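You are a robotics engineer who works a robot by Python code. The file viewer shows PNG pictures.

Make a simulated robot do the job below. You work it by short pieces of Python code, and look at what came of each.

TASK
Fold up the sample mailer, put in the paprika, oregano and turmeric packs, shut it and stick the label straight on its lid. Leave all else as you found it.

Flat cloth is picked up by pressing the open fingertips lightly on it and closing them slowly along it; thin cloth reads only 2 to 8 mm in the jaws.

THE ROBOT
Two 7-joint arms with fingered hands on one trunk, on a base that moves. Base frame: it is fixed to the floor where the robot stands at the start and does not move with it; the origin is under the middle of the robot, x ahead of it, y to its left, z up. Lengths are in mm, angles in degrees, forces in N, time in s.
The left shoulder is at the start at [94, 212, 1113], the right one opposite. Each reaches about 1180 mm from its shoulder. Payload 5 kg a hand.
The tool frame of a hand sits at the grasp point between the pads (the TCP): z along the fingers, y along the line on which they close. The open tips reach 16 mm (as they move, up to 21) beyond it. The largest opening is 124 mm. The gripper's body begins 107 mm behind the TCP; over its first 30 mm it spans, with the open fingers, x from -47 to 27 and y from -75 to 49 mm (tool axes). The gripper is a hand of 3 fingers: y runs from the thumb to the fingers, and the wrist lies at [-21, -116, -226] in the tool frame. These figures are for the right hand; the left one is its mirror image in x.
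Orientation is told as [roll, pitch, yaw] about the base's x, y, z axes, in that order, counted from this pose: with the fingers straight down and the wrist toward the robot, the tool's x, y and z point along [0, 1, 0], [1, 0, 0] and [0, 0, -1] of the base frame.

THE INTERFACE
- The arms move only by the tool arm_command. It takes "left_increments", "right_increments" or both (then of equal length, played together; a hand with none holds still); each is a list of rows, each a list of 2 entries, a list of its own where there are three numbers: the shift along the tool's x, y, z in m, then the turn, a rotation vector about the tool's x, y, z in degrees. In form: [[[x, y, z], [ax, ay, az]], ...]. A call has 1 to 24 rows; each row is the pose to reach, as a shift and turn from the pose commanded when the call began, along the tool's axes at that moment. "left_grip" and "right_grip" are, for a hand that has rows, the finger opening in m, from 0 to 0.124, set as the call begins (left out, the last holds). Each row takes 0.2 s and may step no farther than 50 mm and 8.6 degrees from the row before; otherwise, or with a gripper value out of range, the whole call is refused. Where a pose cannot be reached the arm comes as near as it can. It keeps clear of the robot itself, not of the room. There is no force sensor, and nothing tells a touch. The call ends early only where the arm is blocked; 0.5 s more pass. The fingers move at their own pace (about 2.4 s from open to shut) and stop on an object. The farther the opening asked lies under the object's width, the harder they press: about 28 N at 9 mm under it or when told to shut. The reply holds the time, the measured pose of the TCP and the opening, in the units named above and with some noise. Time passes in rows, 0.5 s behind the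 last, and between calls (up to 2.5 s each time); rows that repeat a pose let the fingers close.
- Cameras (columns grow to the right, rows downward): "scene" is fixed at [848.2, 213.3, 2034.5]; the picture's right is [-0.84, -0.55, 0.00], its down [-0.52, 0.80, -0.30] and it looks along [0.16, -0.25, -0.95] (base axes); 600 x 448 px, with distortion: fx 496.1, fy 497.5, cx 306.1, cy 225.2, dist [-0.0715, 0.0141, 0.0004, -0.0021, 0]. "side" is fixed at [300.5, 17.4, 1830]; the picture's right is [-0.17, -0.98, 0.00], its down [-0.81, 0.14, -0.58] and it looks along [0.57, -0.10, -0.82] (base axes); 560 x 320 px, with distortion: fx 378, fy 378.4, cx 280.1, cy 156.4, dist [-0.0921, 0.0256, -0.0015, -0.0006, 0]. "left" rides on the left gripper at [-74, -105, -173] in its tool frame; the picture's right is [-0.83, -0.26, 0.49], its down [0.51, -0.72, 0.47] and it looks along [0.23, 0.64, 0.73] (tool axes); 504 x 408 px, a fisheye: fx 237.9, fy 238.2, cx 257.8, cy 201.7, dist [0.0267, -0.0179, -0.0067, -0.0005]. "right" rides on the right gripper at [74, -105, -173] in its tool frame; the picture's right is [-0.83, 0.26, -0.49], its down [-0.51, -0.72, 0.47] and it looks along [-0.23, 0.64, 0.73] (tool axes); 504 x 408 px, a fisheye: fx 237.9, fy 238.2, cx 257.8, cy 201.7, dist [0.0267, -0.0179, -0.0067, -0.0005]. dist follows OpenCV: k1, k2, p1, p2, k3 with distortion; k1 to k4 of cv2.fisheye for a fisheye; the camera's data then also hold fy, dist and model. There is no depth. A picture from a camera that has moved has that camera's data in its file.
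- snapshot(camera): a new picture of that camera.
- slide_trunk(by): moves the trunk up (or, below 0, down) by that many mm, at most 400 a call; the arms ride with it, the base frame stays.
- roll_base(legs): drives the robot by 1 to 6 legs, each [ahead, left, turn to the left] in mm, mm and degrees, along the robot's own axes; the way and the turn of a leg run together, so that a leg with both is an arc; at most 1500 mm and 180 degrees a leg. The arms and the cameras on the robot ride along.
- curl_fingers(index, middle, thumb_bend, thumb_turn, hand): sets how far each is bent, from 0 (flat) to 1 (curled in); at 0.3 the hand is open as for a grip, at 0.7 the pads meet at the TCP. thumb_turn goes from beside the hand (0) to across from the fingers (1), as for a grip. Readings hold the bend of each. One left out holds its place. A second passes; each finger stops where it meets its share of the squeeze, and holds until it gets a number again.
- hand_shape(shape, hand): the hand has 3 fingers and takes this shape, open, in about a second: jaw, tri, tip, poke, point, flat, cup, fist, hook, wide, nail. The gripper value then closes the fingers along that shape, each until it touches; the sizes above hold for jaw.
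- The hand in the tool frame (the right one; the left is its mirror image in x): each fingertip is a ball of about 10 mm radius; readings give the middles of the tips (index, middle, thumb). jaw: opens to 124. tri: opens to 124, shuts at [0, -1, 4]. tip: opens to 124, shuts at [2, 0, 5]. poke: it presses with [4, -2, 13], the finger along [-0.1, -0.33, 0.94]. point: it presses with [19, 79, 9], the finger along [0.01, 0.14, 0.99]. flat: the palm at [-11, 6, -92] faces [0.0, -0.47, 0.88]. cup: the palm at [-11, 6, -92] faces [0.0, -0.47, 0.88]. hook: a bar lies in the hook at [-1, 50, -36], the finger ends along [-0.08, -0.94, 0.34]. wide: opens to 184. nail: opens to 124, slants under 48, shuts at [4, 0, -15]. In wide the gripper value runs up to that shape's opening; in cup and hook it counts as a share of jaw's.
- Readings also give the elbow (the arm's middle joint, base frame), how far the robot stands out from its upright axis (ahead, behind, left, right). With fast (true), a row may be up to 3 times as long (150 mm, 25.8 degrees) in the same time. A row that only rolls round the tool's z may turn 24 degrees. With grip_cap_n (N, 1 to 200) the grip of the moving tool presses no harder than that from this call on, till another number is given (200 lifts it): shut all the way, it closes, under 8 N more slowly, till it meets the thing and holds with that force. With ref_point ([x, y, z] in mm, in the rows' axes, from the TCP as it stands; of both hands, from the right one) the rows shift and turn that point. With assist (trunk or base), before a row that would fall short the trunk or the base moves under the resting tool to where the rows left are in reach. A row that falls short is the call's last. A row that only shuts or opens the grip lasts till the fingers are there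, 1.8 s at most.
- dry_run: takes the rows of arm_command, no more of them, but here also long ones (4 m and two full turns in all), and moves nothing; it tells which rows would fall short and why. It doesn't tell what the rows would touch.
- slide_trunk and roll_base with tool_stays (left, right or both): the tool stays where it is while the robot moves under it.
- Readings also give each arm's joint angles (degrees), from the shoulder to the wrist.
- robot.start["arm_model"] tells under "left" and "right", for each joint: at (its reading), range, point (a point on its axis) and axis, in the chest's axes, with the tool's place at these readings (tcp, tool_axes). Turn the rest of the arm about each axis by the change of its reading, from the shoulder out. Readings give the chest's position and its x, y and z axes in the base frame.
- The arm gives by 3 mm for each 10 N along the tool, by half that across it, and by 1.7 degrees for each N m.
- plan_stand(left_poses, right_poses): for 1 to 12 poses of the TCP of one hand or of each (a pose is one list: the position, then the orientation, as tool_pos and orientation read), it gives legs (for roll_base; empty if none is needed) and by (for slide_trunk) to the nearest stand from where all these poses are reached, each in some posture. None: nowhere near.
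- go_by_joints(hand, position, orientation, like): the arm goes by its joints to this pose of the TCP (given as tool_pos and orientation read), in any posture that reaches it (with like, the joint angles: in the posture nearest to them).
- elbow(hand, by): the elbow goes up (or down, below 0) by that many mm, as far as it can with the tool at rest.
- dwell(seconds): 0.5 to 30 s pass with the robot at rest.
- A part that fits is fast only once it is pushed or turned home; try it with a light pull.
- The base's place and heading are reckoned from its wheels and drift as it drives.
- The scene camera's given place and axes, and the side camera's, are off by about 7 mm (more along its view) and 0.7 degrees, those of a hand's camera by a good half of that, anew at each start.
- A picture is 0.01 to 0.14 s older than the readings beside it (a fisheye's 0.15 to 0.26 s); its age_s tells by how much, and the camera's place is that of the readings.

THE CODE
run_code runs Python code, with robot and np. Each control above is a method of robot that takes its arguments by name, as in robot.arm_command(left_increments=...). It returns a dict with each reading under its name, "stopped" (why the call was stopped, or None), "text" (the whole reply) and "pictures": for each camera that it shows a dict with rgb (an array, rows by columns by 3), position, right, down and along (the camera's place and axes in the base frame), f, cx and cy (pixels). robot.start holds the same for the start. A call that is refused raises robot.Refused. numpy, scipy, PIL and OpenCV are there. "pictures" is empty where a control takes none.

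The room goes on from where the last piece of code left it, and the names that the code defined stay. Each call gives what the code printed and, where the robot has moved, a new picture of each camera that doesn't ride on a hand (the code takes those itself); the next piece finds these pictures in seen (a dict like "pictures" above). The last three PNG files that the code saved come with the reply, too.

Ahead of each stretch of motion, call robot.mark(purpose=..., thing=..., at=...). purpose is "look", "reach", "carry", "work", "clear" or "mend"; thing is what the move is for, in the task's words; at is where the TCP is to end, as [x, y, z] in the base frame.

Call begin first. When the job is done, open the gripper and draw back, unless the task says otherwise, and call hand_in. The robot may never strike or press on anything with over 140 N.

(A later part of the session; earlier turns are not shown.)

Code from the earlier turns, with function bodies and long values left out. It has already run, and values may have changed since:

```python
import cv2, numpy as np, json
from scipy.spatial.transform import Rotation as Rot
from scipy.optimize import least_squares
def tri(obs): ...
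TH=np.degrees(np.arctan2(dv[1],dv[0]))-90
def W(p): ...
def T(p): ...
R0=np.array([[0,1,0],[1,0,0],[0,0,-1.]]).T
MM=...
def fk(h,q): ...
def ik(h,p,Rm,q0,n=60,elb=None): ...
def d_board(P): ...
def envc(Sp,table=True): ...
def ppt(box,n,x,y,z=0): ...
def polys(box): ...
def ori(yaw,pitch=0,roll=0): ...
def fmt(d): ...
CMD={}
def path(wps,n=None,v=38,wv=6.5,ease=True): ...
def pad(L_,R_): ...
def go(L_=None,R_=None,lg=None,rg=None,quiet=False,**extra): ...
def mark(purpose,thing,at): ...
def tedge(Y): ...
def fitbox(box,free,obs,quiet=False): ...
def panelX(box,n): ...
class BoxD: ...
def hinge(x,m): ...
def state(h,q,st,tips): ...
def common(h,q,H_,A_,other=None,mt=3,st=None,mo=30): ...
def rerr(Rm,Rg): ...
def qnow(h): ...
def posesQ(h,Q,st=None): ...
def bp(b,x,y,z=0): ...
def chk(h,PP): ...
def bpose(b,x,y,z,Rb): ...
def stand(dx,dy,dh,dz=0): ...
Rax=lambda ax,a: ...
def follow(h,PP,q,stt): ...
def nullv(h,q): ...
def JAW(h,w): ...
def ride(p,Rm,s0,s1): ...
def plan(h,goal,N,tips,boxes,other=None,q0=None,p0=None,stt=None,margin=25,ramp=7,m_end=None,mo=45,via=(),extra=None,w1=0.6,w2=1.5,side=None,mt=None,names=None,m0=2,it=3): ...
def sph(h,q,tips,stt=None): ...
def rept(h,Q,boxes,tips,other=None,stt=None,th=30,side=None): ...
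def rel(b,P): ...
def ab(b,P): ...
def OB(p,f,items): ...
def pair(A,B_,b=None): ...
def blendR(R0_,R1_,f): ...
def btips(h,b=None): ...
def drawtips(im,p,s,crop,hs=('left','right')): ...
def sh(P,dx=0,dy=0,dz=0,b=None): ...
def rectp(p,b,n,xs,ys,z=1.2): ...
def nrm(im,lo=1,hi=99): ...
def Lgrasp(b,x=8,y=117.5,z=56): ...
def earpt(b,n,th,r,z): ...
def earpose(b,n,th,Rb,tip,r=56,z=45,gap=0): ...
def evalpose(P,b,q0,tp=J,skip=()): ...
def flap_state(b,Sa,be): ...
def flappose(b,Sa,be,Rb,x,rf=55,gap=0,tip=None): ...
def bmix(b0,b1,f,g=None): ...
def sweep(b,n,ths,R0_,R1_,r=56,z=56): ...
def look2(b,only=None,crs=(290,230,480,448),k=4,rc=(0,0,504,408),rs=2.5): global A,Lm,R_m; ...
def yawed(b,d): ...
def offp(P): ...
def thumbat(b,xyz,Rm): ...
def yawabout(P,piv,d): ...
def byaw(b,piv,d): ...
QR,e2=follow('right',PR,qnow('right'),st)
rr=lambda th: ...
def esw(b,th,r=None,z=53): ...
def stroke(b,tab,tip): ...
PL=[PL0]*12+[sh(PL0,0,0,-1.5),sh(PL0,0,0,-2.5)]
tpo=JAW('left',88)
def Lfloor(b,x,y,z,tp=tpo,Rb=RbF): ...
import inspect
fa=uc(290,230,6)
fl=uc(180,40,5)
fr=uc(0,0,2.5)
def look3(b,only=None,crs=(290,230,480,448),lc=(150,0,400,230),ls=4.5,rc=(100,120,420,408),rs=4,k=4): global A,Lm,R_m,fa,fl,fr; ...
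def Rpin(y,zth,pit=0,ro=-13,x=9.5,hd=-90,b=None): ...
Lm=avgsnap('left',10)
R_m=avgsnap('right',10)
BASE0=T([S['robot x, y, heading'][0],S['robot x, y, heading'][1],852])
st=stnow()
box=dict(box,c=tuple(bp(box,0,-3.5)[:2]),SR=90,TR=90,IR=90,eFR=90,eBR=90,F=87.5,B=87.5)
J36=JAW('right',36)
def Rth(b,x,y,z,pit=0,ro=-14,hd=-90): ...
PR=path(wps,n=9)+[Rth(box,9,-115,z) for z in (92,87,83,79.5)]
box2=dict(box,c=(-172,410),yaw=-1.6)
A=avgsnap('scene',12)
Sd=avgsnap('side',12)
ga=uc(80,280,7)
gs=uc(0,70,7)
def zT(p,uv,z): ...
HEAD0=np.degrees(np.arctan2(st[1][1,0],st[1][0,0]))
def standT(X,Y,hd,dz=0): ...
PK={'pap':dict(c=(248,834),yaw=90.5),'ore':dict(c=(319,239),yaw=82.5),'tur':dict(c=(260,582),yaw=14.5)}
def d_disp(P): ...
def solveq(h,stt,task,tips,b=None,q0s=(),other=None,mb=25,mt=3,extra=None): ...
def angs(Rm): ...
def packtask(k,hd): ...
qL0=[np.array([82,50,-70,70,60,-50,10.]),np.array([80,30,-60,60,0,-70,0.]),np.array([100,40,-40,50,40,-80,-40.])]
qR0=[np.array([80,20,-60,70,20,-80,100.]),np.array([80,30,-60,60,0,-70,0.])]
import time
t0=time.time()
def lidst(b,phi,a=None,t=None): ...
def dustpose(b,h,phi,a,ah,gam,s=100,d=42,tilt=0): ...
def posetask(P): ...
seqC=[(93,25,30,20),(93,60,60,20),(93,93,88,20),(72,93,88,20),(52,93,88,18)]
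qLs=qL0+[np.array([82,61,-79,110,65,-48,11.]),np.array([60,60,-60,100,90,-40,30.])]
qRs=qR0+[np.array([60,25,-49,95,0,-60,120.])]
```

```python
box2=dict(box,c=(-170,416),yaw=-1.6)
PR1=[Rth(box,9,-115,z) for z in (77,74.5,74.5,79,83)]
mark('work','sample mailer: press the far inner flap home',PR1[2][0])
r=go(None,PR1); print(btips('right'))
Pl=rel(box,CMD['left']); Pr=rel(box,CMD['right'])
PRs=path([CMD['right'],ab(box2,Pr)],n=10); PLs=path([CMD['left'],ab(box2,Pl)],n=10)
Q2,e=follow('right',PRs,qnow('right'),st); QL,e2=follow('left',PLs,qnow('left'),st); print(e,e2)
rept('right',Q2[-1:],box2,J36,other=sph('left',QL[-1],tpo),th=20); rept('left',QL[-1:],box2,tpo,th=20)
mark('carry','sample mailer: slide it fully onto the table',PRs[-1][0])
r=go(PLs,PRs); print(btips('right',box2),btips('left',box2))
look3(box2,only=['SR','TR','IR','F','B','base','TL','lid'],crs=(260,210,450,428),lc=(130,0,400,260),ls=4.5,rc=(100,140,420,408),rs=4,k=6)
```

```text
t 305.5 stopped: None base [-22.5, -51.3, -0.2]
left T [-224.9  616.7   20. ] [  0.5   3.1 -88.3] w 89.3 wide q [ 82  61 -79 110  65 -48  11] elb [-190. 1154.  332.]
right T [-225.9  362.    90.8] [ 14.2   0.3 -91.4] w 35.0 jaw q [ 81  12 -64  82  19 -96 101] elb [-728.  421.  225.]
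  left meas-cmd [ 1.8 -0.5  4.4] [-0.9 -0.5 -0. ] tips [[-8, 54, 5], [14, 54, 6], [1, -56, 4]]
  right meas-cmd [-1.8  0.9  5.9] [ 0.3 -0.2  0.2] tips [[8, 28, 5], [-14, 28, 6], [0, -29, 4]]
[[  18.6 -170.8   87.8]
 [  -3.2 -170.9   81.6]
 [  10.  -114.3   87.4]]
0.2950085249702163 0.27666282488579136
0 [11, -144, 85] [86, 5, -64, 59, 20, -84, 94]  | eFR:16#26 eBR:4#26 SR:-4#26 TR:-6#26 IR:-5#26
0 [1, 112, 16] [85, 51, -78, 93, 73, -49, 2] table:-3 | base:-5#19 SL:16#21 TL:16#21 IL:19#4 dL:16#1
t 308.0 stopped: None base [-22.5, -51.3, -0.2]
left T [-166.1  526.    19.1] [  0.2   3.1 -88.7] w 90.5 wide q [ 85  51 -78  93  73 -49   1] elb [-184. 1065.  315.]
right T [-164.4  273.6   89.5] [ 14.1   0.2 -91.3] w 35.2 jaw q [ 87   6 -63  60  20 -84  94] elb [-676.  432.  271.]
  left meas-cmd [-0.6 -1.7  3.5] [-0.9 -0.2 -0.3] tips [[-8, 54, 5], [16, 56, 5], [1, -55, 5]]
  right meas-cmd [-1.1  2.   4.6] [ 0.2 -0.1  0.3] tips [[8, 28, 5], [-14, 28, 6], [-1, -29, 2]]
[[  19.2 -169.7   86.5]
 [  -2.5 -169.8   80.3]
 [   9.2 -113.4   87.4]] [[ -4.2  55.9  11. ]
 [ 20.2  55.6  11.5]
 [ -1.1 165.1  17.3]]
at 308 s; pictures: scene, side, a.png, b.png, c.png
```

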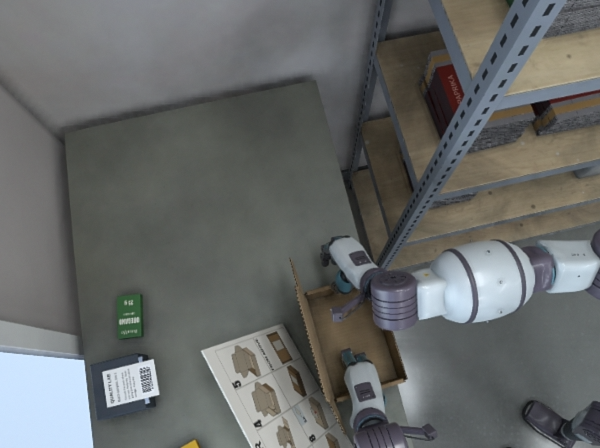

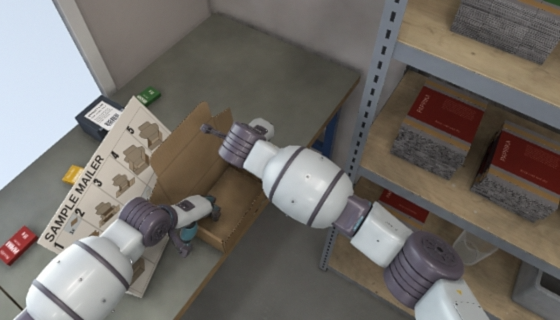

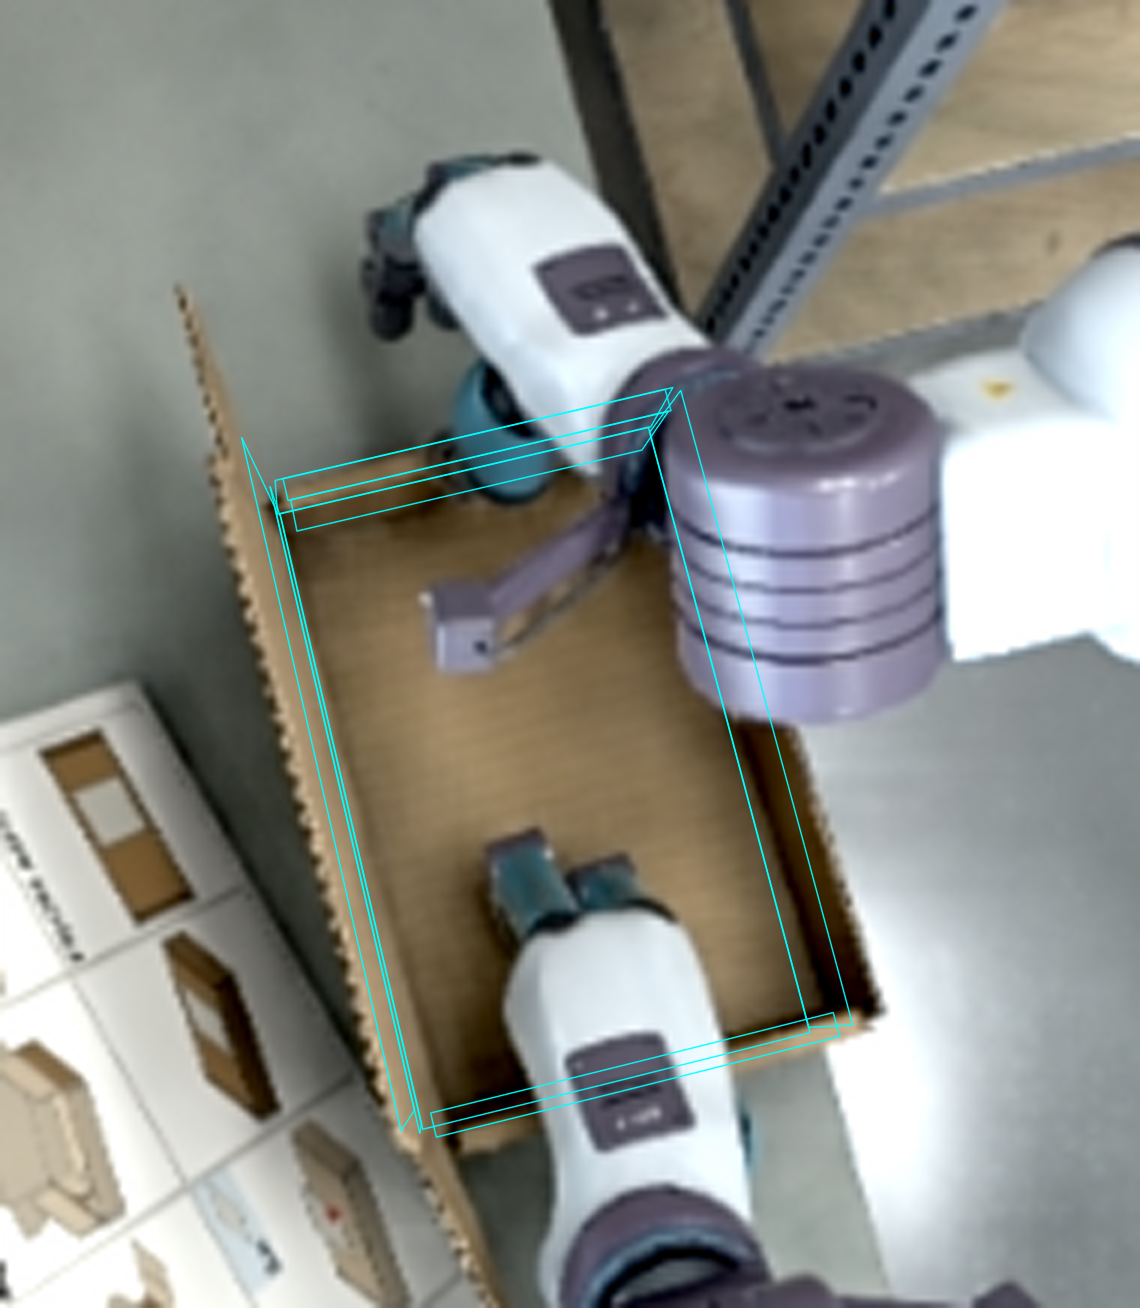

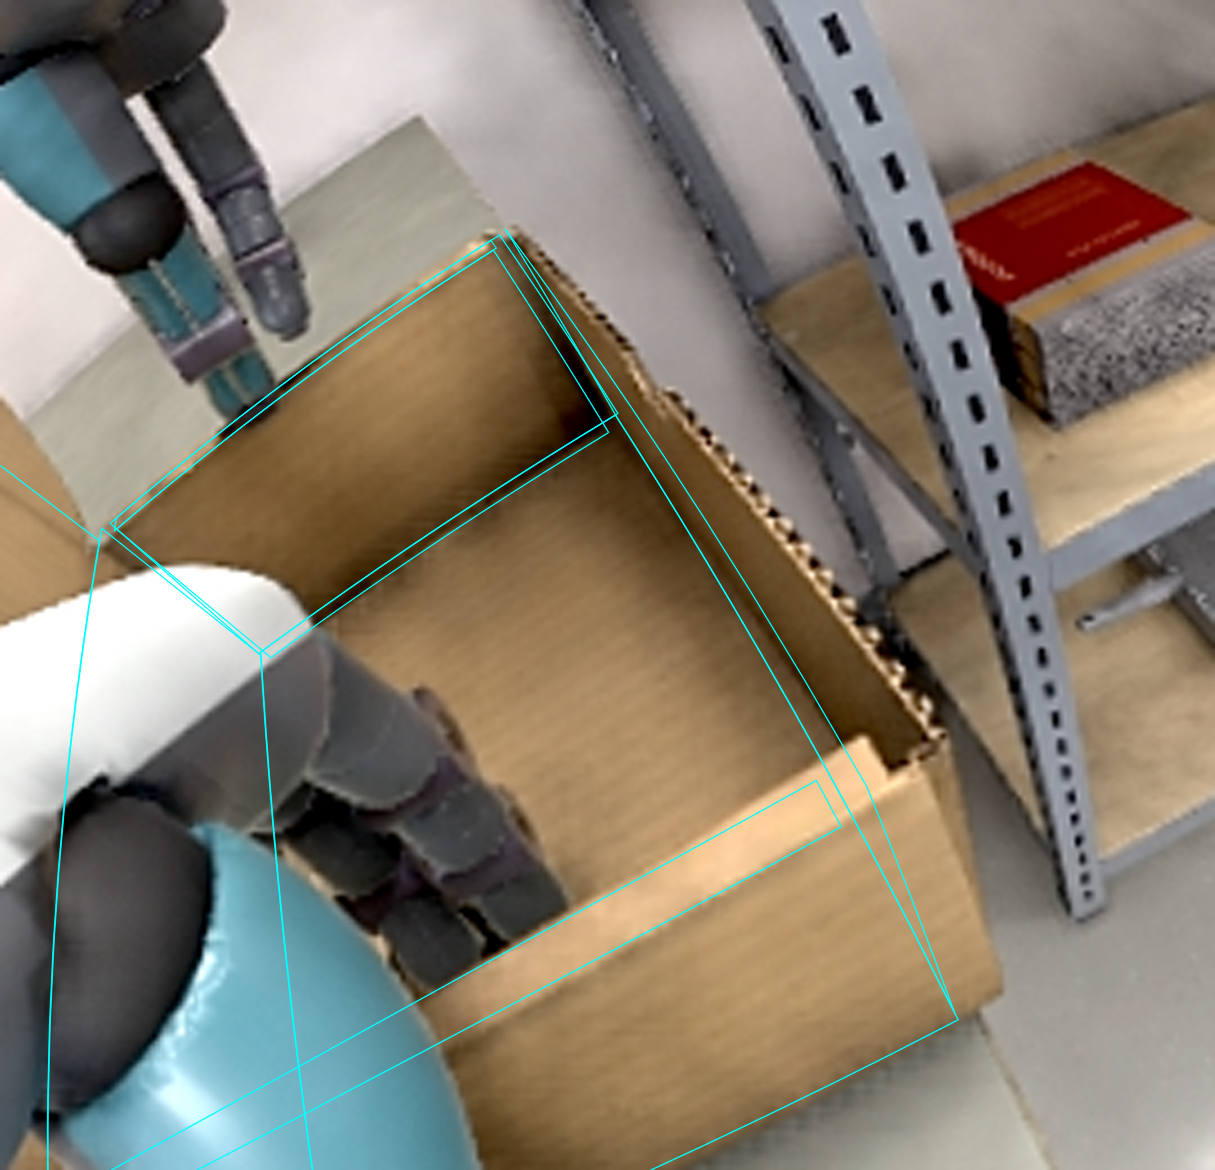

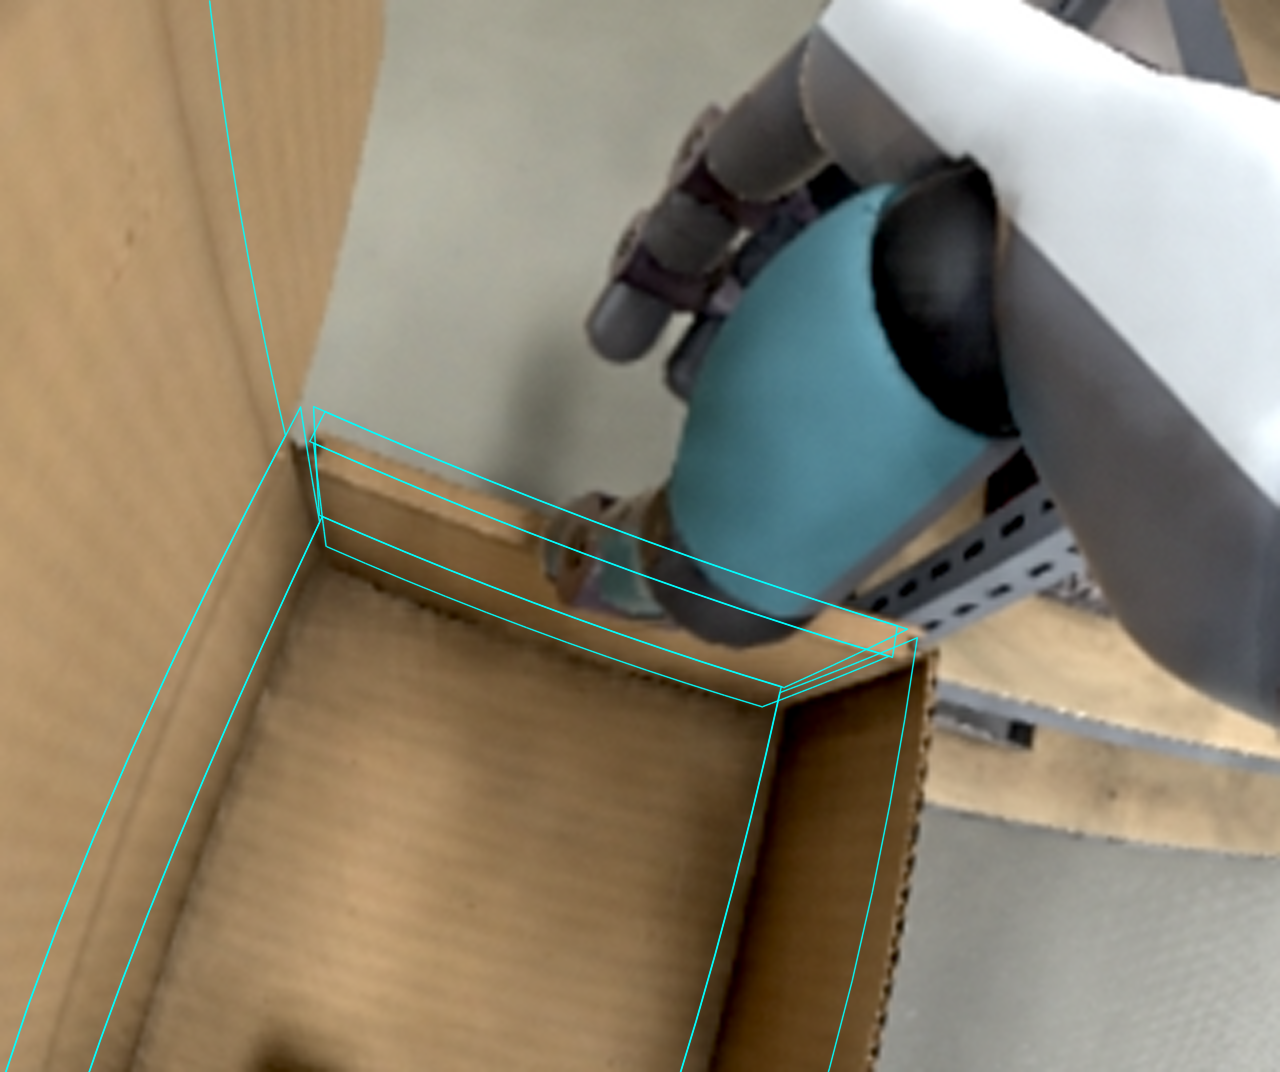

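```python
obs=OB(A,fa,[('F',(-154,118,0),(884,1010)),('TL',(-74,196.6,0),(868,1030)),('TL',(74,196.6,0),(455,1152)),('TR',(74,-196.6,0),(280,492)),('base',(-75,112,0),(826,1012))])
obs+=OB(Lm,fl,[('F',(-154,-118,0),(510,230)),('F',(-154,118,0),(946,736)),('TL',(-74,205,0),(864,738)),('SL',(-77,120,0),(1000,990)),('TR',(-74,-196.6,0),(478,236)),('B',(154,-118,0),(92,545))])
obs+=OB(R_m,fr,[('F',(-154,-118,0),(936,655)),('B',(154,-118,0),(292,447)),('TR',(74,-196.6,0),(322,437)),('base',(-75,-112,0),(782,712)),('base',(75,-112,0),(325,560))])
b1=fitbox(box2,['x','y','yaw','F','B'],obs)
for y in (-120,120): p=bp(b1,-77,y); print(p.round(),round(p[0]-tedge(p[1]),1))
print({n:round(d_board(np.array(pg)).min()) for n,pg in polys(b1).items() if n in('base','lid','dL')})
```

```text
{'c': (-175.4, 418.6), 'yaw': 0.4, 'B': 86.5, 'lid': -1.0, 'F': 85.5, 'dL': 10.3, 'eBL': 90.0, 'eFL': 90.0, 'z': 1.0, 'SL': 89.5, 'TL': 90.0, 'IL': 90.0, 'dR': -2.2, 'eFR': 90.0, 'eBR': 90.0, 'SR': 90.0, 'rx': 0.0, 'ry': 0.0, 'TR': 90.0, 'IR': 90.0} res [[0.1, 0.8], [-0.6, -0.3], [1.7, -1.3], [1.5, -0.3], [-0.3, -1.2], [1.5, -2.0], [0.3, 0.6], [2.7, 1.6], [1.3, 0.5], [3.5, 0.2], [1.7, -2.1], [-1.4, -3.7], [-0.5, -5.4], [-0.4, -1.5], [-1.3, -0.6], [-3.3, -0.9]]
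[-252.  298.    0.] 4.7
[-253.  538.    0.] -3.4
{'base': 22, 'lid': 57, 'dL': 58}
at 308 s; pictures: none, as the robot has not moved
```

```python
box=b1
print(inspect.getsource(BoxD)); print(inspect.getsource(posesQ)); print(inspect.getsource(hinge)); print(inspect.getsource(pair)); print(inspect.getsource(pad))
STP=(-570,690,-12); stP=standT(*STP)
def back(P,s1=None): return ride(P[0],P[1],s1 or stP,st)
def PT(x,y,z,hd,pit=0,ro=0): return (np.array([x,y,z],float),ori(hd,pit,ro))
GL=back(PT(200,830,335,0,10,0)); GR=back(PT(290,400,335,-10,15,-5))
print(GL[0].round(),angs(GL[1]).round(),GR[0].round(),angs(GR[1]).round())
J80L,J80R=JAW('left',84),JAW('right',84)
viaL=[sh(CMD['left'],dx=-6,dz=100),(np.array([-200,570,250.]),ori(-70,5,-5))]
viaR=[sh(CMD['right'],dx=-15,dy=-10,dz=60)]
PL=path([CMD['left']]+viaL+[GL],n=16); PR=path([CMD['right']]+viaR+[GR],n=16)
print(chk('left',PL),chk('right',PR))
QL,e=follow('left',PL,qnow('left'),st); QR,e2=follow('right',PR,qnow('right'),st); print(e,e2)
rept('left',QL,box,J80L,other=[sph('right',q,J80R) for q in QR]); rept('right',QR,box,J80R)
```

```text
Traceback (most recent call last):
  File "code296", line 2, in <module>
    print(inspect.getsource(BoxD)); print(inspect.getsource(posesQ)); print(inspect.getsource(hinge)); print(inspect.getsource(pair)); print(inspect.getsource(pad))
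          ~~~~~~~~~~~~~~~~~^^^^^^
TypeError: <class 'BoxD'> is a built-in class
at 308 s; pictures: none, as the robot has not moved
```

```python
STP=(-570,690,-12); stP=standT(*STP)
def back(P,s1=None): return ride(P[0],P[1],s1 or stP,st)
def PT(x,y,z,hd,pit=0,ro=0): return (np.array([x,y,z],float),ori(hd,pit,ro))
GL=back(PT(200,830,335,0,10,0)); GR=back(PT(290,400,335,-10,15,-5))
print(GL[0].round(),angs(GL[1]).round(),GR[0].round(),angs(GR[1]).round())
J80L,J80R=JAW('left',84),JAW('right',84)
viaL=[sh(CMD['left'],dx=-6,dz=100),(np.array([-200,570,250.]),ori(-70,5,-5))]
viaR=[sh(CMD['right'],dx=-15,dy=-10,dz=60)]
PL=path([CMD['left']]+viaL+[GL],n=16); PR=path([CMD['right']]+viaR+[GR],n=16)
print(chk('left',PL),chk('right',PR))
QL,e=follow('left',PL,qnow('left'),st); QR,e2=follow('right',PR,qnow('right'),st); print(e,e2)
rept('left',QL,box,J80L,other=[sph('right',q,J80R) for q in QR]); rept('right',QR,box,J80R)
```

```text
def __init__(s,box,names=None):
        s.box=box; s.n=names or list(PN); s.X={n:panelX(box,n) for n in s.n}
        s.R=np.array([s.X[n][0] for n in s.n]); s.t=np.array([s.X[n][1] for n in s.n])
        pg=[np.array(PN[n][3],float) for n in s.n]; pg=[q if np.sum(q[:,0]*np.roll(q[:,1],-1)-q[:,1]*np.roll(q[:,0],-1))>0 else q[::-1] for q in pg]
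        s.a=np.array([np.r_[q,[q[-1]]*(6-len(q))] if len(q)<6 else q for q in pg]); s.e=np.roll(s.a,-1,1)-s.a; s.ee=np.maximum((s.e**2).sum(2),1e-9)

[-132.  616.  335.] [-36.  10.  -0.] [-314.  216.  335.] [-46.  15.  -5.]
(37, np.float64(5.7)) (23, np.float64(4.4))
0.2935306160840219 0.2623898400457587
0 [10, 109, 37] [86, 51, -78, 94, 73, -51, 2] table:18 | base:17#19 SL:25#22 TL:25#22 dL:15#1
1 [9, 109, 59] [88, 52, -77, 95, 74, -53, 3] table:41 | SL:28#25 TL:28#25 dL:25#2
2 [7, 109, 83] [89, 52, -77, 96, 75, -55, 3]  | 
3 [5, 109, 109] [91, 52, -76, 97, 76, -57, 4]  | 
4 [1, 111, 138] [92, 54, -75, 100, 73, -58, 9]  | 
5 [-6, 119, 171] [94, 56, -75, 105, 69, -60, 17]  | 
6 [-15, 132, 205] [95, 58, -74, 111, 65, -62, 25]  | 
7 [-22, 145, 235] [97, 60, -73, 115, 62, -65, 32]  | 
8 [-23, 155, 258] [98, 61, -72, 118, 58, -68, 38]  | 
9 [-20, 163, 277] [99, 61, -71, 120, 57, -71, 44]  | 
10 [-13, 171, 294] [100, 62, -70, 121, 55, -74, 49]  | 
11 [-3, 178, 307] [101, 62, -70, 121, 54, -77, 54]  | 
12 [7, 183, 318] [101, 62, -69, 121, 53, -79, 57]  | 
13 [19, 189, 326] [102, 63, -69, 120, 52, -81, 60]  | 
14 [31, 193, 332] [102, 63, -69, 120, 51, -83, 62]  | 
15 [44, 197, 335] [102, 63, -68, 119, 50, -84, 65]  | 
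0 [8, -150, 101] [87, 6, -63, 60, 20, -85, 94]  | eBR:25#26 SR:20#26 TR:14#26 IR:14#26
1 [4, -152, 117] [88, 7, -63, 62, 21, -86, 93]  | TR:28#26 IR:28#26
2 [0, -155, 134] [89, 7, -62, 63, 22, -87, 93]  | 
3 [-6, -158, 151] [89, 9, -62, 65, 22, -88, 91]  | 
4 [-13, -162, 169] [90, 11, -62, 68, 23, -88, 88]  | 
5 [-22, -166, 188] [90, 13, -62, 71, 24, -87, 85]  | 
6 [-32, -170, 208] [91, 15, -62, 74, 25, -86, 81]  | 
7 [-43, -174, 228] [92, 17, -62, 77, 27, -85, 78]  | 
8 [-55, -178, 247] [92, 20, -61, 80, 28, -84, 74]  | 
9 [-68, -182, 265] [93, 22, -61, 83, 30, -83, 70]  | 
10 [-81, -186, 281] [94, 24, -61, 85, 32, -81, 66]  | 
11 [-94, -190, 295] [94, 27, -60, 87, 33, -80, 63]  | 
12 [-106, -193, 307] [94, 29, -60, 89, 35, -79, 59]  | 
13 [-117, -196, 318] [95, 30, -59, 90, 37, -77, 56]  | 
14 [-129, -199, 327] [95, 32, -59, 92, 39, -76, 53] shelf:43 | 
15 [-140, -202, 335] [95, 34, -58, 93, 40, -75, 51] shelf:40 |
at 308 s; pictures: none, as the robot has not moved
```

```python
import linecache
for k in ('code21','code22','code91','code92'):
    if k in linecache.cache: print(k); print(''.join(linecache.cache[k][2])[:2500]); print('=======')
print(TH, W([-730,778,0]))
```

```text
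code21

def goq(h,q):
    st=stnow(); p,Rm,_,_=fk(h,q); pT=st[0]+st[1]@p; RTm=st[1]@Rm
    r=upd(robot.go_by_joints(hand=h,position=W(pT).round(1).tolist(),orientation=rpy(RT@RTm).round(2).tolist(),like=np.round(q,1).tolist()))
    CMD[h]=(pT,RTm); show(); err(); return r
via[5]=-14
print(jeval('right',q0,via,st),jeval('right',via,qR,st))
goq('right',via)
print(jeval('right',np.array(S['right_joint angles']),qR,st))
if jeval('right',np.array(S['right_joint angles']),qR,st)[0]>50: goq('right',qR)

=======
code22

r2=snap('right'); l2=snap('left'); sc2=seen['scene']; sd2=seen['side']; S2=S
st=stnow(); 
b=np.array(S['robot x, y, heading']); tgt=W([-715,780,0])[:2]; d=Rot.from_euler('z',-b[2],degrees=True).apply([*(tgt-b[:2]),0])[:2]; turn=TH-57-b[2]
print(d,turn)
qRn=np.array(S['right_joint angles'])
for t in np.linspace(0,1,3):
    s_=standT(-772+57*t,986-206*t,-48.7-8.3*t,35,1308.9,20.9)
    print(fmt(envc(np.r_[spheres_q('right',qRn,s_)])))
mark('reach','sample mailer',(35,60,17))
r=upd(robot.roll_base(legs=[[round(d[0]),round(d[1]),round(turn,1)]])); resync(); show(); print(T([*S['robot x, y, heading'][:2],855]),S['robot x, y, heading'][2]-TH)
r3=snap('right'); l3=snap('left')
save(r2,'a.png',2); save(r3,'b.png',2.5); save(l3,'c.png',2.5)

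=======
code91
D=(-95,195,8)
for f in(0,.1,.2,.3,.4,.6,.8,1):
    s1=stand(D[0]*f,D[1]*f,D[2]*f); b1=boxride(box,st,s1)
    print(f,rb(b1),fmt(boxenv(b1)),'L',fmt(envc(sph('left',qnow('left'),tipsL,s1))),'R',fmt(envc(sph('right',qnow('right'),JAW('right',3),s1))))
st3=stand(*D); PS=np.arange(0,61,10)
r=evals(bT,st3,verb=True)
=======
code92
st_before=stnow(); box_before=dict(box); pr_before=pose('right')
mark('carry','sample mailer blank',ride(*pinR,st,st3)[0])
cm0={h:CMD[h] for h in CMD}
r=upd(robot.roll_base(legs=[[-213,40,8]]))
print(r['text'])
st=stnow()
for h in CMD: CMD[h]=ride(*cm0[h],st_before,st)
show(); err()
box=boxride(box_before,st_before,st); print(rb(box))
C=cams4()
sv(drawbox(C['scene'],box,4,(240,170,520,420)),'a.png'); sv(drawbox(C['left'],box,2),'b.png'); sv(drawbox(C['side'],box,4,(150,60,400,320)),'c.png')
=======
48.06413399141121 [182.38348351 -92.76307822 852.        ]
at 308 s; pictures: none, as the robot has not moved
```

```python
def legto(X,Y,hd):
    th=np.radians(hd-HEAD0); d=Rax('z',-HEAD0-np.degrees(th)/2)@np.array([X-BASE0[0],Y-BASE0[1],0]); s=np.sinc(th/2/np.pi)
    return [d[0]/s,d[1]/s,np.degrees(th)]
def onleg(leg,f):
    th=np.radians(leg[2])*f; d=Rax('z',HEAD0+np.degrees(th)/2)@np.array([leg[0],leg[1],0])*f*np.sinc(th/2/np.pi)
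    return stand(d[0],d[1],np.degrees(th)),BASE0+d
def sweep(leg,qL,qR,b,tl,tr,n=8):
    bd=BoxD(b)
    for f in np.linspace(0,1,n+1):
        s1,p=onleg(leg,f); out=[]
        for h,q,tp in (('left',qL,tl),('right',qR,tr)):
            Sp=sph(h,q,tp,s1); e=envc(Sp); e['box']=bd.d(Sp).min(); out.append(fmt({k:v for k,v in e.items() if v<120}))
        print(round(f,2),p[:2].round(),out)
leg=legto(*STP); print(np.round(leg,1))
sweep(leg,QL[-1],QR[-1],box,J80L,J80R)
def packpose(k,hd,z=17,pit=0,ro=0): return (np.array([*PK[k]['c'],z],float),ori(hd,pit,ro))
gP=packpose('pap',0.5); gO=packpose('ore',-7.5)
Q1,P1=plan('left',sh(gP,dz=90),9,J80L,box,q0=QL[-1],stt=stP); rept('left',Q1,box,J80L,stt=stP)
Q2,P2=plan('right',sh(gO,dz=90),10,J80R,box,q0=QR[-1],stt=stP); rept('right',Q2,box,J80R,stt=stP)
Q1b,e=follow('left',path([P1[-1],gP],n=3),Q1[-1],stP); rept('left',Q1b,box,J80L,stt=stP)
Q2b,e=follow('right',path([P2[-1],gO],n=3),Q2[-1],stP); rept('right',Q2b,box,J80R,stt=stP)
```

```text
[ 370.9 -100.1   36.2]
0.0 [-836.  958.] ['box:68', 'shelf:40']
0.12 [-813.  916.] ['board:104 box:86', 'shelf:-1']
0.25 [-786.  876.] ['board:72', 'shelf:-35']
0.38 [-757.  838.] ['board:64', 'shelf:-64 box:59']
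0.5 [-724.  803.] ['board:55', 'shelf:-85 box:48']
0.62 [-689.  770.] ['board:50', 'shelf:-97 board:118 box:98']
0.75 [-652.  740.] ['board:73', 'shelf:-58 board:64 box:106']
0.88 [-612.  714.] ['board:107', 'shelf:-2 board:68 box:75']
1.0 [-570.  690.] ['', 'shelf:53 wall:94 box:57']
cost 14 ikerr 0.0 step 27 1.2
0 [387, 408, 312] [101, 62, -69, 117, 50, -83, 65]  | 
1 [395, 407, 289] [99, 62, -70, 116, 49, -81, 65]  | 
2 [403, 406, 264] [98, 61, -71, 114, 49, -79, 65]  | 
3 [409, 406, 239] [96, 61, -72, 113, 48, -78, 65]  | 
4 [415, 407, 214] [95, 60, -73, 111, 47, -76, 65]  | 
5 [419, 408, 188] [93, 60, -74, 110, 47, -75, 65]  | 
6 [422, 409, 161] [92, 59, -74, 108, 46, -73, 65]  | 
7 [425, 410, 134] [90, 59, -75, 106, 45, -71, 65]  | 
8 [426, 413, 107] [89, 58, -76, 105, 45, -70, 64]  | 
cost 31 ikerr 0.0 step 29 2.0
0 [473, -36, 313] [94, 34, -59, 90, 42, -73, 48]  | 
1 [479, -51, 291] [94, 34, -59, 88, 43, -72, 46]  | 
2 [485, -66, 268] [93, 34, -60, 85, 44, -71, 43]  | 
3 [489, -82, 246] [92, 34, -60, 82, 45, -69, 41]  | 
4 [493, -98, 223] [92, 34, -61, 80, 46, -68, 38]  | 
5 [495, -114, 200] [91, 34, -61, 77, 47, -67, 36]  | 
6 [496, -131, 177] [90, 34, -61, 74, 49, -65, 33]  | 
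7 [496, -148, 153] [89, 34, -62, 72, 50, -64, 31]  | 
8 [495, -165, 130] [89, 34, -62, 69, 51, -63, 28]  | 
9 [493, -183, 107] [88, 34, -62, 67, 52, -61, 26]  | 
0 [426, 413, 80] [87, 58, -77, 104, 43, -68, 65]  | 
1 [426, 413, 44] [85, 57, -78, 102, 40, -65, 67] table:29 | 
2 [426, 413, 17] [83, 56, -79, 101, 38, -64, 68] table:2 | 
0 [493, -183, 80] [86, 34, -63, 65, 51, -59, 26]  | dR:24#37
1 [493, -183, 44] [85, 33, -63, 63, 50, -56, 25] table:29 | dR:2#37
2 [493, -183, 17] [83, 32, -63, 62, 50, -54, 25] table:2 | lid:28#37 tuck:28#37 dR:-13#37
at 308 s; pictures: none, as the robot has not moved
```

```python
def swivel(h,q,dz,stt=None):
    stt=stt or st; p,Rm,P,_=fk(h,q); z0=(stt[1]@P[3])[2]; q=q.copy()
    for i in range(400):
        n=nullv(h,q); z=lambda q:(stt[1]@fk(h,q)[2][3])[2]
        s=np.sign(z(q+0.1*n)-z(q))*np.sign(dz); q2,e=ik(h,p,Rm,q+s*1.0*n)
        if (z(q2)-z(q))*np.sign(dz)<0.02: break
        q=q2
        if (z(q)-z0)*np.sign(dz)>=abs(dz): break
    return q
for up in (0,100,160,220):
    q=swivel('right',QR[-1],up); print('up',up,q.round(),state('right',q,st,J80R)[3][8].round())
    sweep(leg,QL[-1],q,box,J80L,J80R,n=5)
    Qx,e=follow('right',path([posesQ('right',[q],stP)[0],sh(gO,dz=90),gO],n=12),q,stP); rept('right',Qx[-1:],box,J80R,stt=stP,th=80)
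```

```text
up 0 [ 95.  34. -58.  93.  40. -75.  51.] [-871.  315.  357.   97.]
0.0 [-836.  958.] ['box:68', 'shelf:40']
0.2 [-797.  892.] ['board:83 box:108', 'shelf:-22']
0.4 [-751.  831.] ['board:65', 'shelf:-68 box:50']
0.6 [-697.  776.] ['board:48', 'shelf:-97 box:86']
0.8 [-636.  729.] ['board:86', 'shelf:-44 board:56 box:93']
1.0 [-570.  690.] ['', 'shelf:53 wall:94 box:57']
0 [493, -183, 17] [83, 32, -63, 62, 50, -54, 25] table:2 | lid:28#37 tuck:28#37 dR:-13#37
up 100 [111.  38. -82.  93.  50. -64.  62.] [-897.  301.  458.   97.]
0.0 [-836.  958.] ['box:68', 'shelf:25']
0.2 [-797.  892.] ['board:83 box:108', 'shelf:-40']
0.4 [-751.  831.] ['board:65', 'shelf:-89 box:50']
0.6 [-697.  776.] ['board:48', 'shelf:-97 box:86']
0.8 [-636.  729.] ['board:86', 'shelf:-67 board:56']
1.0 [-570.  690.] ['', 'shelf:34 wall:94 box:113']
0 [493, -183, 17] [95, 35, -88, 62, 62, -45, 33] table:2 | lid:57#37 tuck:42#37 dR:31#37
up 160 [121.  39. -96.  93.  54. -58.  68.] [-902.  305.  518.   97.]
0.0 [-836.  958.] ['box:68', 'shelf:29']
0.2 [-797.  892.] ['board:83 box:108', 'shelf:-37']
0.4 [-751.  831.] ['board:65', 'shelf:-87 box:50']
0.6 [-697.  776.] ['board:48', 'shelf:-97 box:86']
0.8 [-636.  729.] ['board:86', 'shelf:-72 board:56']
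1.0 [-570.  690.] ['', 'shelf:32 wall:94']
0 [493, -183, 17] [102, 34, -103, 62, 69, -39, 37] table:2 | lid:72#38 tuck:48#37 dR:55#37
up 220 [ 131.   37. -110.   93.   58.  -51.   74.] [-898.  318.  577.   97.]
0.0 [-836.  958.] ['box:68', 'shelf:42']
0.2 [-797.  892.] ['board:83 box:108', 'shelf:-24']
0.4 [-751.  831.] ['board:65', 'shelf:-73 box:50']
0.6 [-697.  776.] ['board:48', 'shelf:-97 box:86']
0.8 [-636.  729.] ['board:86', 'shelf:-66 board:56']
1.0 [-570.  690.] ['', 'shelf:34 wall:94']
0 [493, -183, 17] [109, 32, -116, 62, 77, -33, 40] table:2 | tuck:54#37 dR:72#38
at 308 s; pictures: none, as the robot has not moved
```

```python
def tryit(STP,gr,up,verb=False,dz=0):
    s1=standT(*STP,dz); leg=legto(*STP); GR=ride(*gr,standT(*STP),st)
    PR=path([CMD['right'],sh(CMD['right'],dx=-8,dy=-5,dz=60),GR],n=14); QR,e=follow('right',PR,qnow('right'),st); q=QR[-1]
    if up: q=swivel('right',q,up)
    m=[]
    for f in np.linspace(0,1,11):
        Sp=sph('right',q,J80R,onleg(leg,f)[0]); e_=envc(Sp); m.append([e_['shelf'],e_['board'],e_['wall'],BoxD(box).d(Sp).min()])
    Qx,e2=follow('right',path([posesQ('right',[q],s1)[0],sh(gO,dz=90),gO],n=12),q,s1); Sp=sph('right',Qx[-1],J80R,s1); e_=envc(Sp)
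    print(STP,gr[0],up,'GR',GR[0].round(),'q',q.round().astype(int).tolist(),'min shelf,board,wall,box',np.min(m,0).round(),'| grasp',Qx[-1].round().astype(int).tolist(),round(e2),'shelf',round(e_['shelf']),'box',round(BoxD(box).d(Sp).min()))
for STP in ((-570,690,-12),(-560,720,-12),(-540,720,-8)):
    for gr in (PT(310,560,335,-30,15,-10),PT(330,600,335,-40,10,-15)):
        for up in (0,80):
            tryit(STP,gr,up)
```

```text
(-570, 690, -12) [310. 560. 335.] 0 GR [-203.  333.  335.] q [98, 15, -63, 88, 24, -93, 78] min shelf,board,wall,box [ 16.  44.  85. -13.] | grasp [83, 32, -63, 62, 50, -54, 25] 0 shelf 50 box -13
(-570, 690, -12) [310. 560. 335.] 80 GR [-203.  333.  335.] q [109, 19, -79, 88, 36, -87, 88] min shelf,board,wall,box [-8. 44. 85. 15.] | grasp [92, 34, -83, 62, 59, -47, 32] 0 shelf 50 box 22
(-570, 690, -12) [330. 600. 335.] 0 GR [-163.  354.  335.] q [98, 8, -62, 80, 23, -97, 86] min shelf,board,wall,box [ 64.  50.  70. -24.] | grasp [82, 32, -62, 62, 49, -55, 24] 0 shelf 51 box -17
(-570, 690, -12) [330. 600. 335.] 80 GR [-163.  354.  335.] q [109, 12, -78, 80, 38, -91, 97] min shelf,board,wall,box [35. 50. 70. 16.] | grasp [92, 34, -82, 62, 59, -47, 31] 0 shelf 50 box 21
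(-560, 720, -12) [310. 560. 335.] 0 GR [-229.  315.  335.] q [97, 19, -63, 91, 25, -93, 77] min shelf,board,wall,box [ 10.  47.  85. -16.] | grasp [83, 34, -63, 62, 52, -53, 23] 0 shelf 64 box -18
(-560, 720, -12) [310. 560. 335.] 80 GR [-229.  315.  335.] q [108, 22, -79, 91, 37, -87, 87] min shelf,board,wall,box [-15.  47.  85.  10.] | grasp [92, 37, -82, 62, 61, -46, 29] 0 shelf 61 box 17
(-560, 720, -12) [330. 600. 335.] 0 GR [-189.  335.  335.] q [97, 12, -61, 83, 24, -98, 85] min shelf,board,wall,box [ 55.  54.  70. -29.] | grasp [82, 34, -61, 62, 51, -54, 22] 0 shelf 65 box -22
(-560, 720, -12) [330. 600. 335.] 80 GR [-189.  335.  335.] q [108, 16, -78, 83, 38, -91, 96] min shelf,board,wall,box [25. 54. 70. 17.] | grasp [92, 37, -81, 62, 61, -46, 29] 0 shelf 61 box 16
(-540, 720, -8) [310. 560. 335.] 0 GR [-291.  287.  335.] q [95, 25, -61, 97, 26, -97, 78] min shelf,board,wall,box [-21.  47.  85. -23.] | grasp [79, 43, -61, 70, 51, -54, 27] 0 shelf 61 box -8
(-540, 720, -8) [310. 560. 335.] 80 GR [-291.  287.  335.] q [107, 29, -77, 97, 36, -91, 89] min shelf,board,wall,box [-45.  47.  85.  19.] | grasp [90, 45, -82, 70, 59, -47, 34] 0 shelf 62 box 28
(-540, 720, -8) [330. 600. 335.] 0 GR [-249.  305.  335.] q [96, 18, -60, 90, 25, -101, 87] min shelf,board,wall,box [ 21.  48.  70. -47.] | grasp [78, 42, -59, 70, 50, -55, 26] 0 shelf 61 box -12
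(-540, 720, -8) [330. 600. 335.] 80 GR [-249.  305.  335.] q [107, 22, -76, 90, 38, -95, 98] min shelf,board,wall,box [-8. 48. 70. 15.] | grasp [90, 45, -80, 70, 58, -47, 33] 0 shelf 62 box 26
at 308 s; pictures: none, as the robot has not moved
```

```python
def legab(a,b):
    th=np.radians(b[2]-a[2]); d=Rax('z',-a[2]-np.degrees(th)/2)@np.array([b[0]-a[0],b[1]-a[1],0]); s=np.sinc(th/2/np.pi)
    return [d[0]/s,d[1]/s,np.degrees(th)]
def alongab(a,b,f):
    leg=legab(a,b); th=np.radians(leg[2])*f; d=Rax('z',a[2]+np.degrees(th)/2)@np.array([leg[0],leg[1],0])*f*np.sinc(th/2/np.pi)
    return (a[0]+d[0],a[1]+d[1],a[2]+np.degrees(th))
def sweep2(wp,qL,qR,b,tl,tr,n=6):
    bd=BoxD(b); m={'left':[],'right':[]}
    for a,c in zip(wp,wp[1:]):
        for f in np.linspace(0,1,n+1):
            s1=standT(*alongab(a,c,f))
            for h,q,tp in (('left',qL,tl),('right',qR,tr)):
                Sp=sph(h,q,tp,s1); e=envc(Sp); m[h].append([e['shelf'],e['board'],e['wall'],bd.d(Sp).min(),e['table']])
    return {h:np.min(v,0).round().astype(int).tolist() for h,v in m.items()}
here=(BASE0[0],BASE0[1],HEAD0); STP=(-570,690,-12); stP=standT(*STP)
for gr in (PT(310,560,345,-30,15,-10),PT(320,520,345,-25,15,-10),PT(330,600,345,-40,10,-15)):
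    GR=back(gr); PR=path([CMD['right'],sh(CMD['right'],dx=-8,dy=-5,dz=60),GR],n=14); QR,e=follow('right',PR,qnow('right'),st)
    for up in (100,150):
        q=swivel('right',QR[-1],up)
        print(gr[0],up,'1leg',sweep2([here,STP],QL[-1],q,box,J80L,J80R,10)['right'],[ (v,sweep2([here,v,STP],QL[-1],q,box,J80L,J80R)) for v in ((-760,890,-28),)])
        Qx,e2=follow('right',path([posesQ('right',[q],stP)[0],sh(gO,dz=90),gO],n=12),q,stP); rept('right',Qx[-1:],box,J80R,stt=stP,th=80)
```

```text
[310. 560. 345.] 100 1leg [-10, 54, 85, 23, 319] [((-760, 890, -28), {'left': [469, 55, 192, 68, 313], 'right': [62, 55, 85, 24, 319]})]
0 [493, -183, 17] [94, 35, -87, 62, 62, -45, 33] table:2 | lid:56#37 tuck:41#37 dR:29#37
[310. 560. 345.] 150 1leg [-9, 54, 85, 23, 319] [((-760, 890, -28), {'left': [469, 55, 192, 68, 313], 'right': [60, 55, 85, 24, 319]})]
0 [493, -183, 17] [100, 34, -98, 62, 67, -41, 36] table:2 | lid:68#37 tuck:46#37 dR:48#37
[320. 520. 345.] 100 1leg [-42, 58, 72, 20, 319] [((-760, 890, -28), {'left': [469, 55, 192, 68, 313], 'right': [26, 56, 72, 22, 319]})]
0 [493, -183, 17] [95, 35, -88, 62, 62, -45, 33] table:2 | lid:57#37 tuck:41#37 dR:30#37
[320. 520. 345.] 150 1leg [-43, 58, 72, 20, 319] [((-760, 890, -28), {'left': [469, 55, 192, 68, 313], 'right': [24, 56, 72, 22, 319]})]
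0 [493, -183, 17] [100, 34, -99, 62, 67, -41, 36] table:2 | lid:68#37 tuck:46#37 dR:48#37
[330. 600. 345.] 100 1leg [33, 60, 70, 25, 323] [((-760, 890, -28), {'left': [469, 55, 192, 68, 313], 'right': [104, 59, 70, 26, 323]})]
0 [493, -183, 17] [94, 35, -87, 62, 62, -45, 33] table:2 | lid:56#37 tuck:41#37 dR:29#37
[330. 600. 345.] 150 1leg [33, 60, 70, 25, 323] [((-760, 890, -28), {'left': [469, 55, 192, 68, 313], 'right': [106, 59, 70, 26, 323]})]
0 [493, -183, 17] [100, 34, -98, 62, 67, -41, 36] table:2 | lid:68#37 tuck:46#37 dR:48#37
at 308 s; pictures: none, as the robot has not moved
```

```python
J55L,J55R=JAW('left',58),JAW('right',58)
GR=back(PT(310,560,360,-30,15,-10)); GL=back(PT(200,830,340,0,10,0))
PR=path([CMD['right'],sh(CMD['right'],dx=-8,dy=-5,dz=60),GR],n=16); QR,e=follow('right',PR,qnow('right'),st); qRu=swivel('right',QR[-1],130)
QO,e2=follow('right',path([posesQ('right',[qRu],stP)[0],sh(gO,dz=90),gO],n=12),qRu,stP)
plR=bpose(box,6,-33,19,ori(-90,0,-5)); plL=bpose(box,6,44,19,ori(-90,0,-5))
wR=[gO,sh(gO,dx=-40,dz=130),PT(-20,170,260,-45,0,-5),PT(-190,270,200,-80,0,-8),sh(plR,dx=-8,dz=110),plR]
Qa,e=follow('right',path(wR,n=24),QO[-1],stP); print(e); rept('right',Qa,box,J55R,stt=stP)
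Qg,e=follow('left',path([posesQ('left',[QL[-1]],stP)[0],sh(gP,dz=90),gP],n=12),QL[-1],stP)
wL=[gP,sh(gP,dx=-10,dy=20,dz=130),PT(20,850,300,-35,10,0),PT(-170,680,230,-75,5,-5),sh(plL,dx=-8,dy=20,dz=120),plL]
Qb,e=follow('left',path(wL,n=24),Qg[-1],stP); print(e); rept('left',Qb,box,J55L,stt=stP)
for h,q in (('right',Qa[-1]),('right',Qa[-6]),('left',Qb[-1]),('left',Qb[-8])):
    p,Rm,H_,A_=state(h,q,stP,J55R); f_=lambda x:(stP[1].T@(x-stP[0])).round()
    print(h,'wrist(chest)',f_(H_[0,:3]),'elbow',f_(A_[8,:3]),A_[8,:3].round())
```

```text
40.78971714738368
0 [489, -183, 50] [100, 36, -93, 65, 65, -45, 35] shelf:44 table:35 | 
1 [481, -183, 82] [102, 38, -93, 68, 66, -48, 36] shelf:35 | 
2 [472, -183, 112] [104, 40, -93, 72, 66, -50, 37] shelf:26 | 
3 [459, -183, 138] [106, 42, -93, 75, 66, -52, 38] shelf:16 | 
4 [444, -184, 158] [107, 44, -92, 79, 65, -55, 42] shelf:5 | 
5 [420, -188, 177] [108, 47, -92, 85, 62, -58, 49] shelf:-11 | 
6 [388, -197, 196] [110, 51, -92, 91, 60, -62, 55] shelf:-32 | 
7 [349, -209, 215] [111, 55, -92, 97, 59, -66, 61] shelf:-57 | 
8 [303, -222, 232] [112, 60, -91, 104, 58, -70, 67] shelf:-85 | 
9 [253, -235, 246] [113, 66, -91, 111, 58, -74, 72] shelf:-96 | 
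10 [204, -245, 256] [114, 71, -90, 117, 57, -78, 78] shelf:-97 | 
11 [158, -250, 260] [115, 75, -90, 123, 57, -82, 84] shelf:-97 | 
12 [112, -243, 256] [114, 79, -90, 130, 55, -88, 93] shelf:-97 | 
13 [61, -223, 244] [114, 81, -91, 137, 54, -95, 105] shelf:-97 | 
14 [26, -200, 228] [111, 80, -90, 142, 55, -102, 117] shelf:-97 | 
15 [17, -177, 210] [105, 75, -87, 142, 58, -110, 128] shelf:-97 | 
16 [16, -146, 191] [112, 68, -97, 142, 62, -113, 142] shelf:-97 | 
17 [16, -99, 173] [118, 59, -107, 142, 67, -113, 156] shelf:-77 | 
18 [12, -56, 153] [118, 50, -110, 142, 70, -113, 168] shelf:-32 | tuck:26#6
19 [8, -41, 135] [114, 49, -109, 142, 69, -113, 170] shelf:-24 | tuck:15#6
20 [5, -41, 112] [110, 50, -108, 142, 64, -113, 170] shelf:-29 | tuck:10#6
21 [6, -40, 83] [105, 50, -108, 140, 60, -113, 170] shelf:-28 | tuck:6#6 eFR:27#18 eBR:27#12 SR:24#18 TR:16#18 IR:16#18
22 [8, -38, 52] [100, 49, -108, 138, 55, -113, 170] shelf:-28 table:35 | lid:6#6 tuck:2#6 dL:29#6 eFR:11#16 eBR:12#10 SR:7#16 TR:0#16 IR:0#16
23 [8, -37, 18] [95, 48, -108, 136, 51, -113, 170] shelf:-29 table:1 | base:-1#19 lid:-2#6 tuck:5#6 dL:21#6 eFR:5#16 eBR:5#10 SR:7#16 TR:5#9 IR:-2#16
73.37695622424646
0 [425, 419, 52] [85, 58, -78, 103, 41, -66, 66] table:37 | 
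1 [423, 426, 86] [87, 59, -77, 105, 44, -68, 65]  | 
2 [420, 431, 118] [89, 60, -76, 106, 46, -70, 64]  | 
3 [416, 433, 147] [91, 61, -75, 108, 48, -72, 63]  | 
4 [404, 433, 177] [92, 64, -74, 111, 51, -70, 58]  | 
5 [378, 433, 208] [94, 67, -73, 115, 54, -68, 54]  | 
6 [340, 432, 241] [95, 71, -71, 121, 57, -67, 50]  | 
7 [293, 432, 270] [96, 76, -69, 128, 62, -64, 46]  | 
8 [243, 431, 291] [97, 81, -68, 134, 66, -61, 42]  | 
9 [199, 430, 300] [97, 87, -67, 139, 70, -56, 36]  | 
10 [159, 420, 296] [97, 88, -67, 142, 76, -54, 28] board:25 | 
11 [131, 395, 288] [95, 86, -66, 142, 83, -54, 19] board:21 | 
12 [106, 354, 273] [93, 80, -65, 142, 87, -56, 14]  | 
13 [81, 304, 253] [90, 71, -64, 142, 85, -60, 13]  | 
14 [60, 255, 233] [88, 62, -64, 142, 81, -63, 13]  | 
15 [44, 210, 215] [86, 53, -65, 142, 74, -67, 17]  | dL:7#19
16 [24, 162, 199] [84, 45, -67, 142, 66, -72, 21]  | 
17 [4, 124, 183] [83, 38, -70, 142, 58, -74, 24]  | 
18 [-1, 90, 166] [83, 33, -73, 139, 55, -75, 23]  | 
19 [-2, 67, 145] [82, 31, -75, 136, 54, -74, 21] board:40 | 
20 [-2, 58, 121] [81, 30, -77, 134, 52, -72, 19] board:32 | 
21 [0, 51, 90] [79, 29, -79, 132, 49, -70, 18] board:26 | eFL:26#26 eBL:26#26 SL:21#26 TL:14#26 IL:14#26
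22 [3, 46, 56] [76, 29, -81, 129, 46, -67, 17] board:19 table:40 | eFL:17#25 eBL:16#25 SL:15#24 TL:7#24 IL:7#24
23 [6, 44, 19] [74, 30, -83, 127, 43, -64, 15] board:10 table:3 | base:1#13 eFL:11#23 eBL:10#23 SL:11#23 TL:5#22 IL:2#23 dL:19#0
right wrist(chest) [ 413. -115.  -74.] elbow [ 365. -545.   22.] [-309.   75.  350.]
right wrist(chest) [ 376. -128.   55.] elbow [ 318. -559.  143.] [-313.   61.  480.]
left wrist(chest) [432. -23. -64.] elbow [ 438.  417. -117.] [ -91. 1012.  194.]
left wrist(chest) [357.  99.  98.] elbow [382. 525. -22.] [ -86. 1122.  303.]
at 308 s; pictures: none, as the robot has not moved
```

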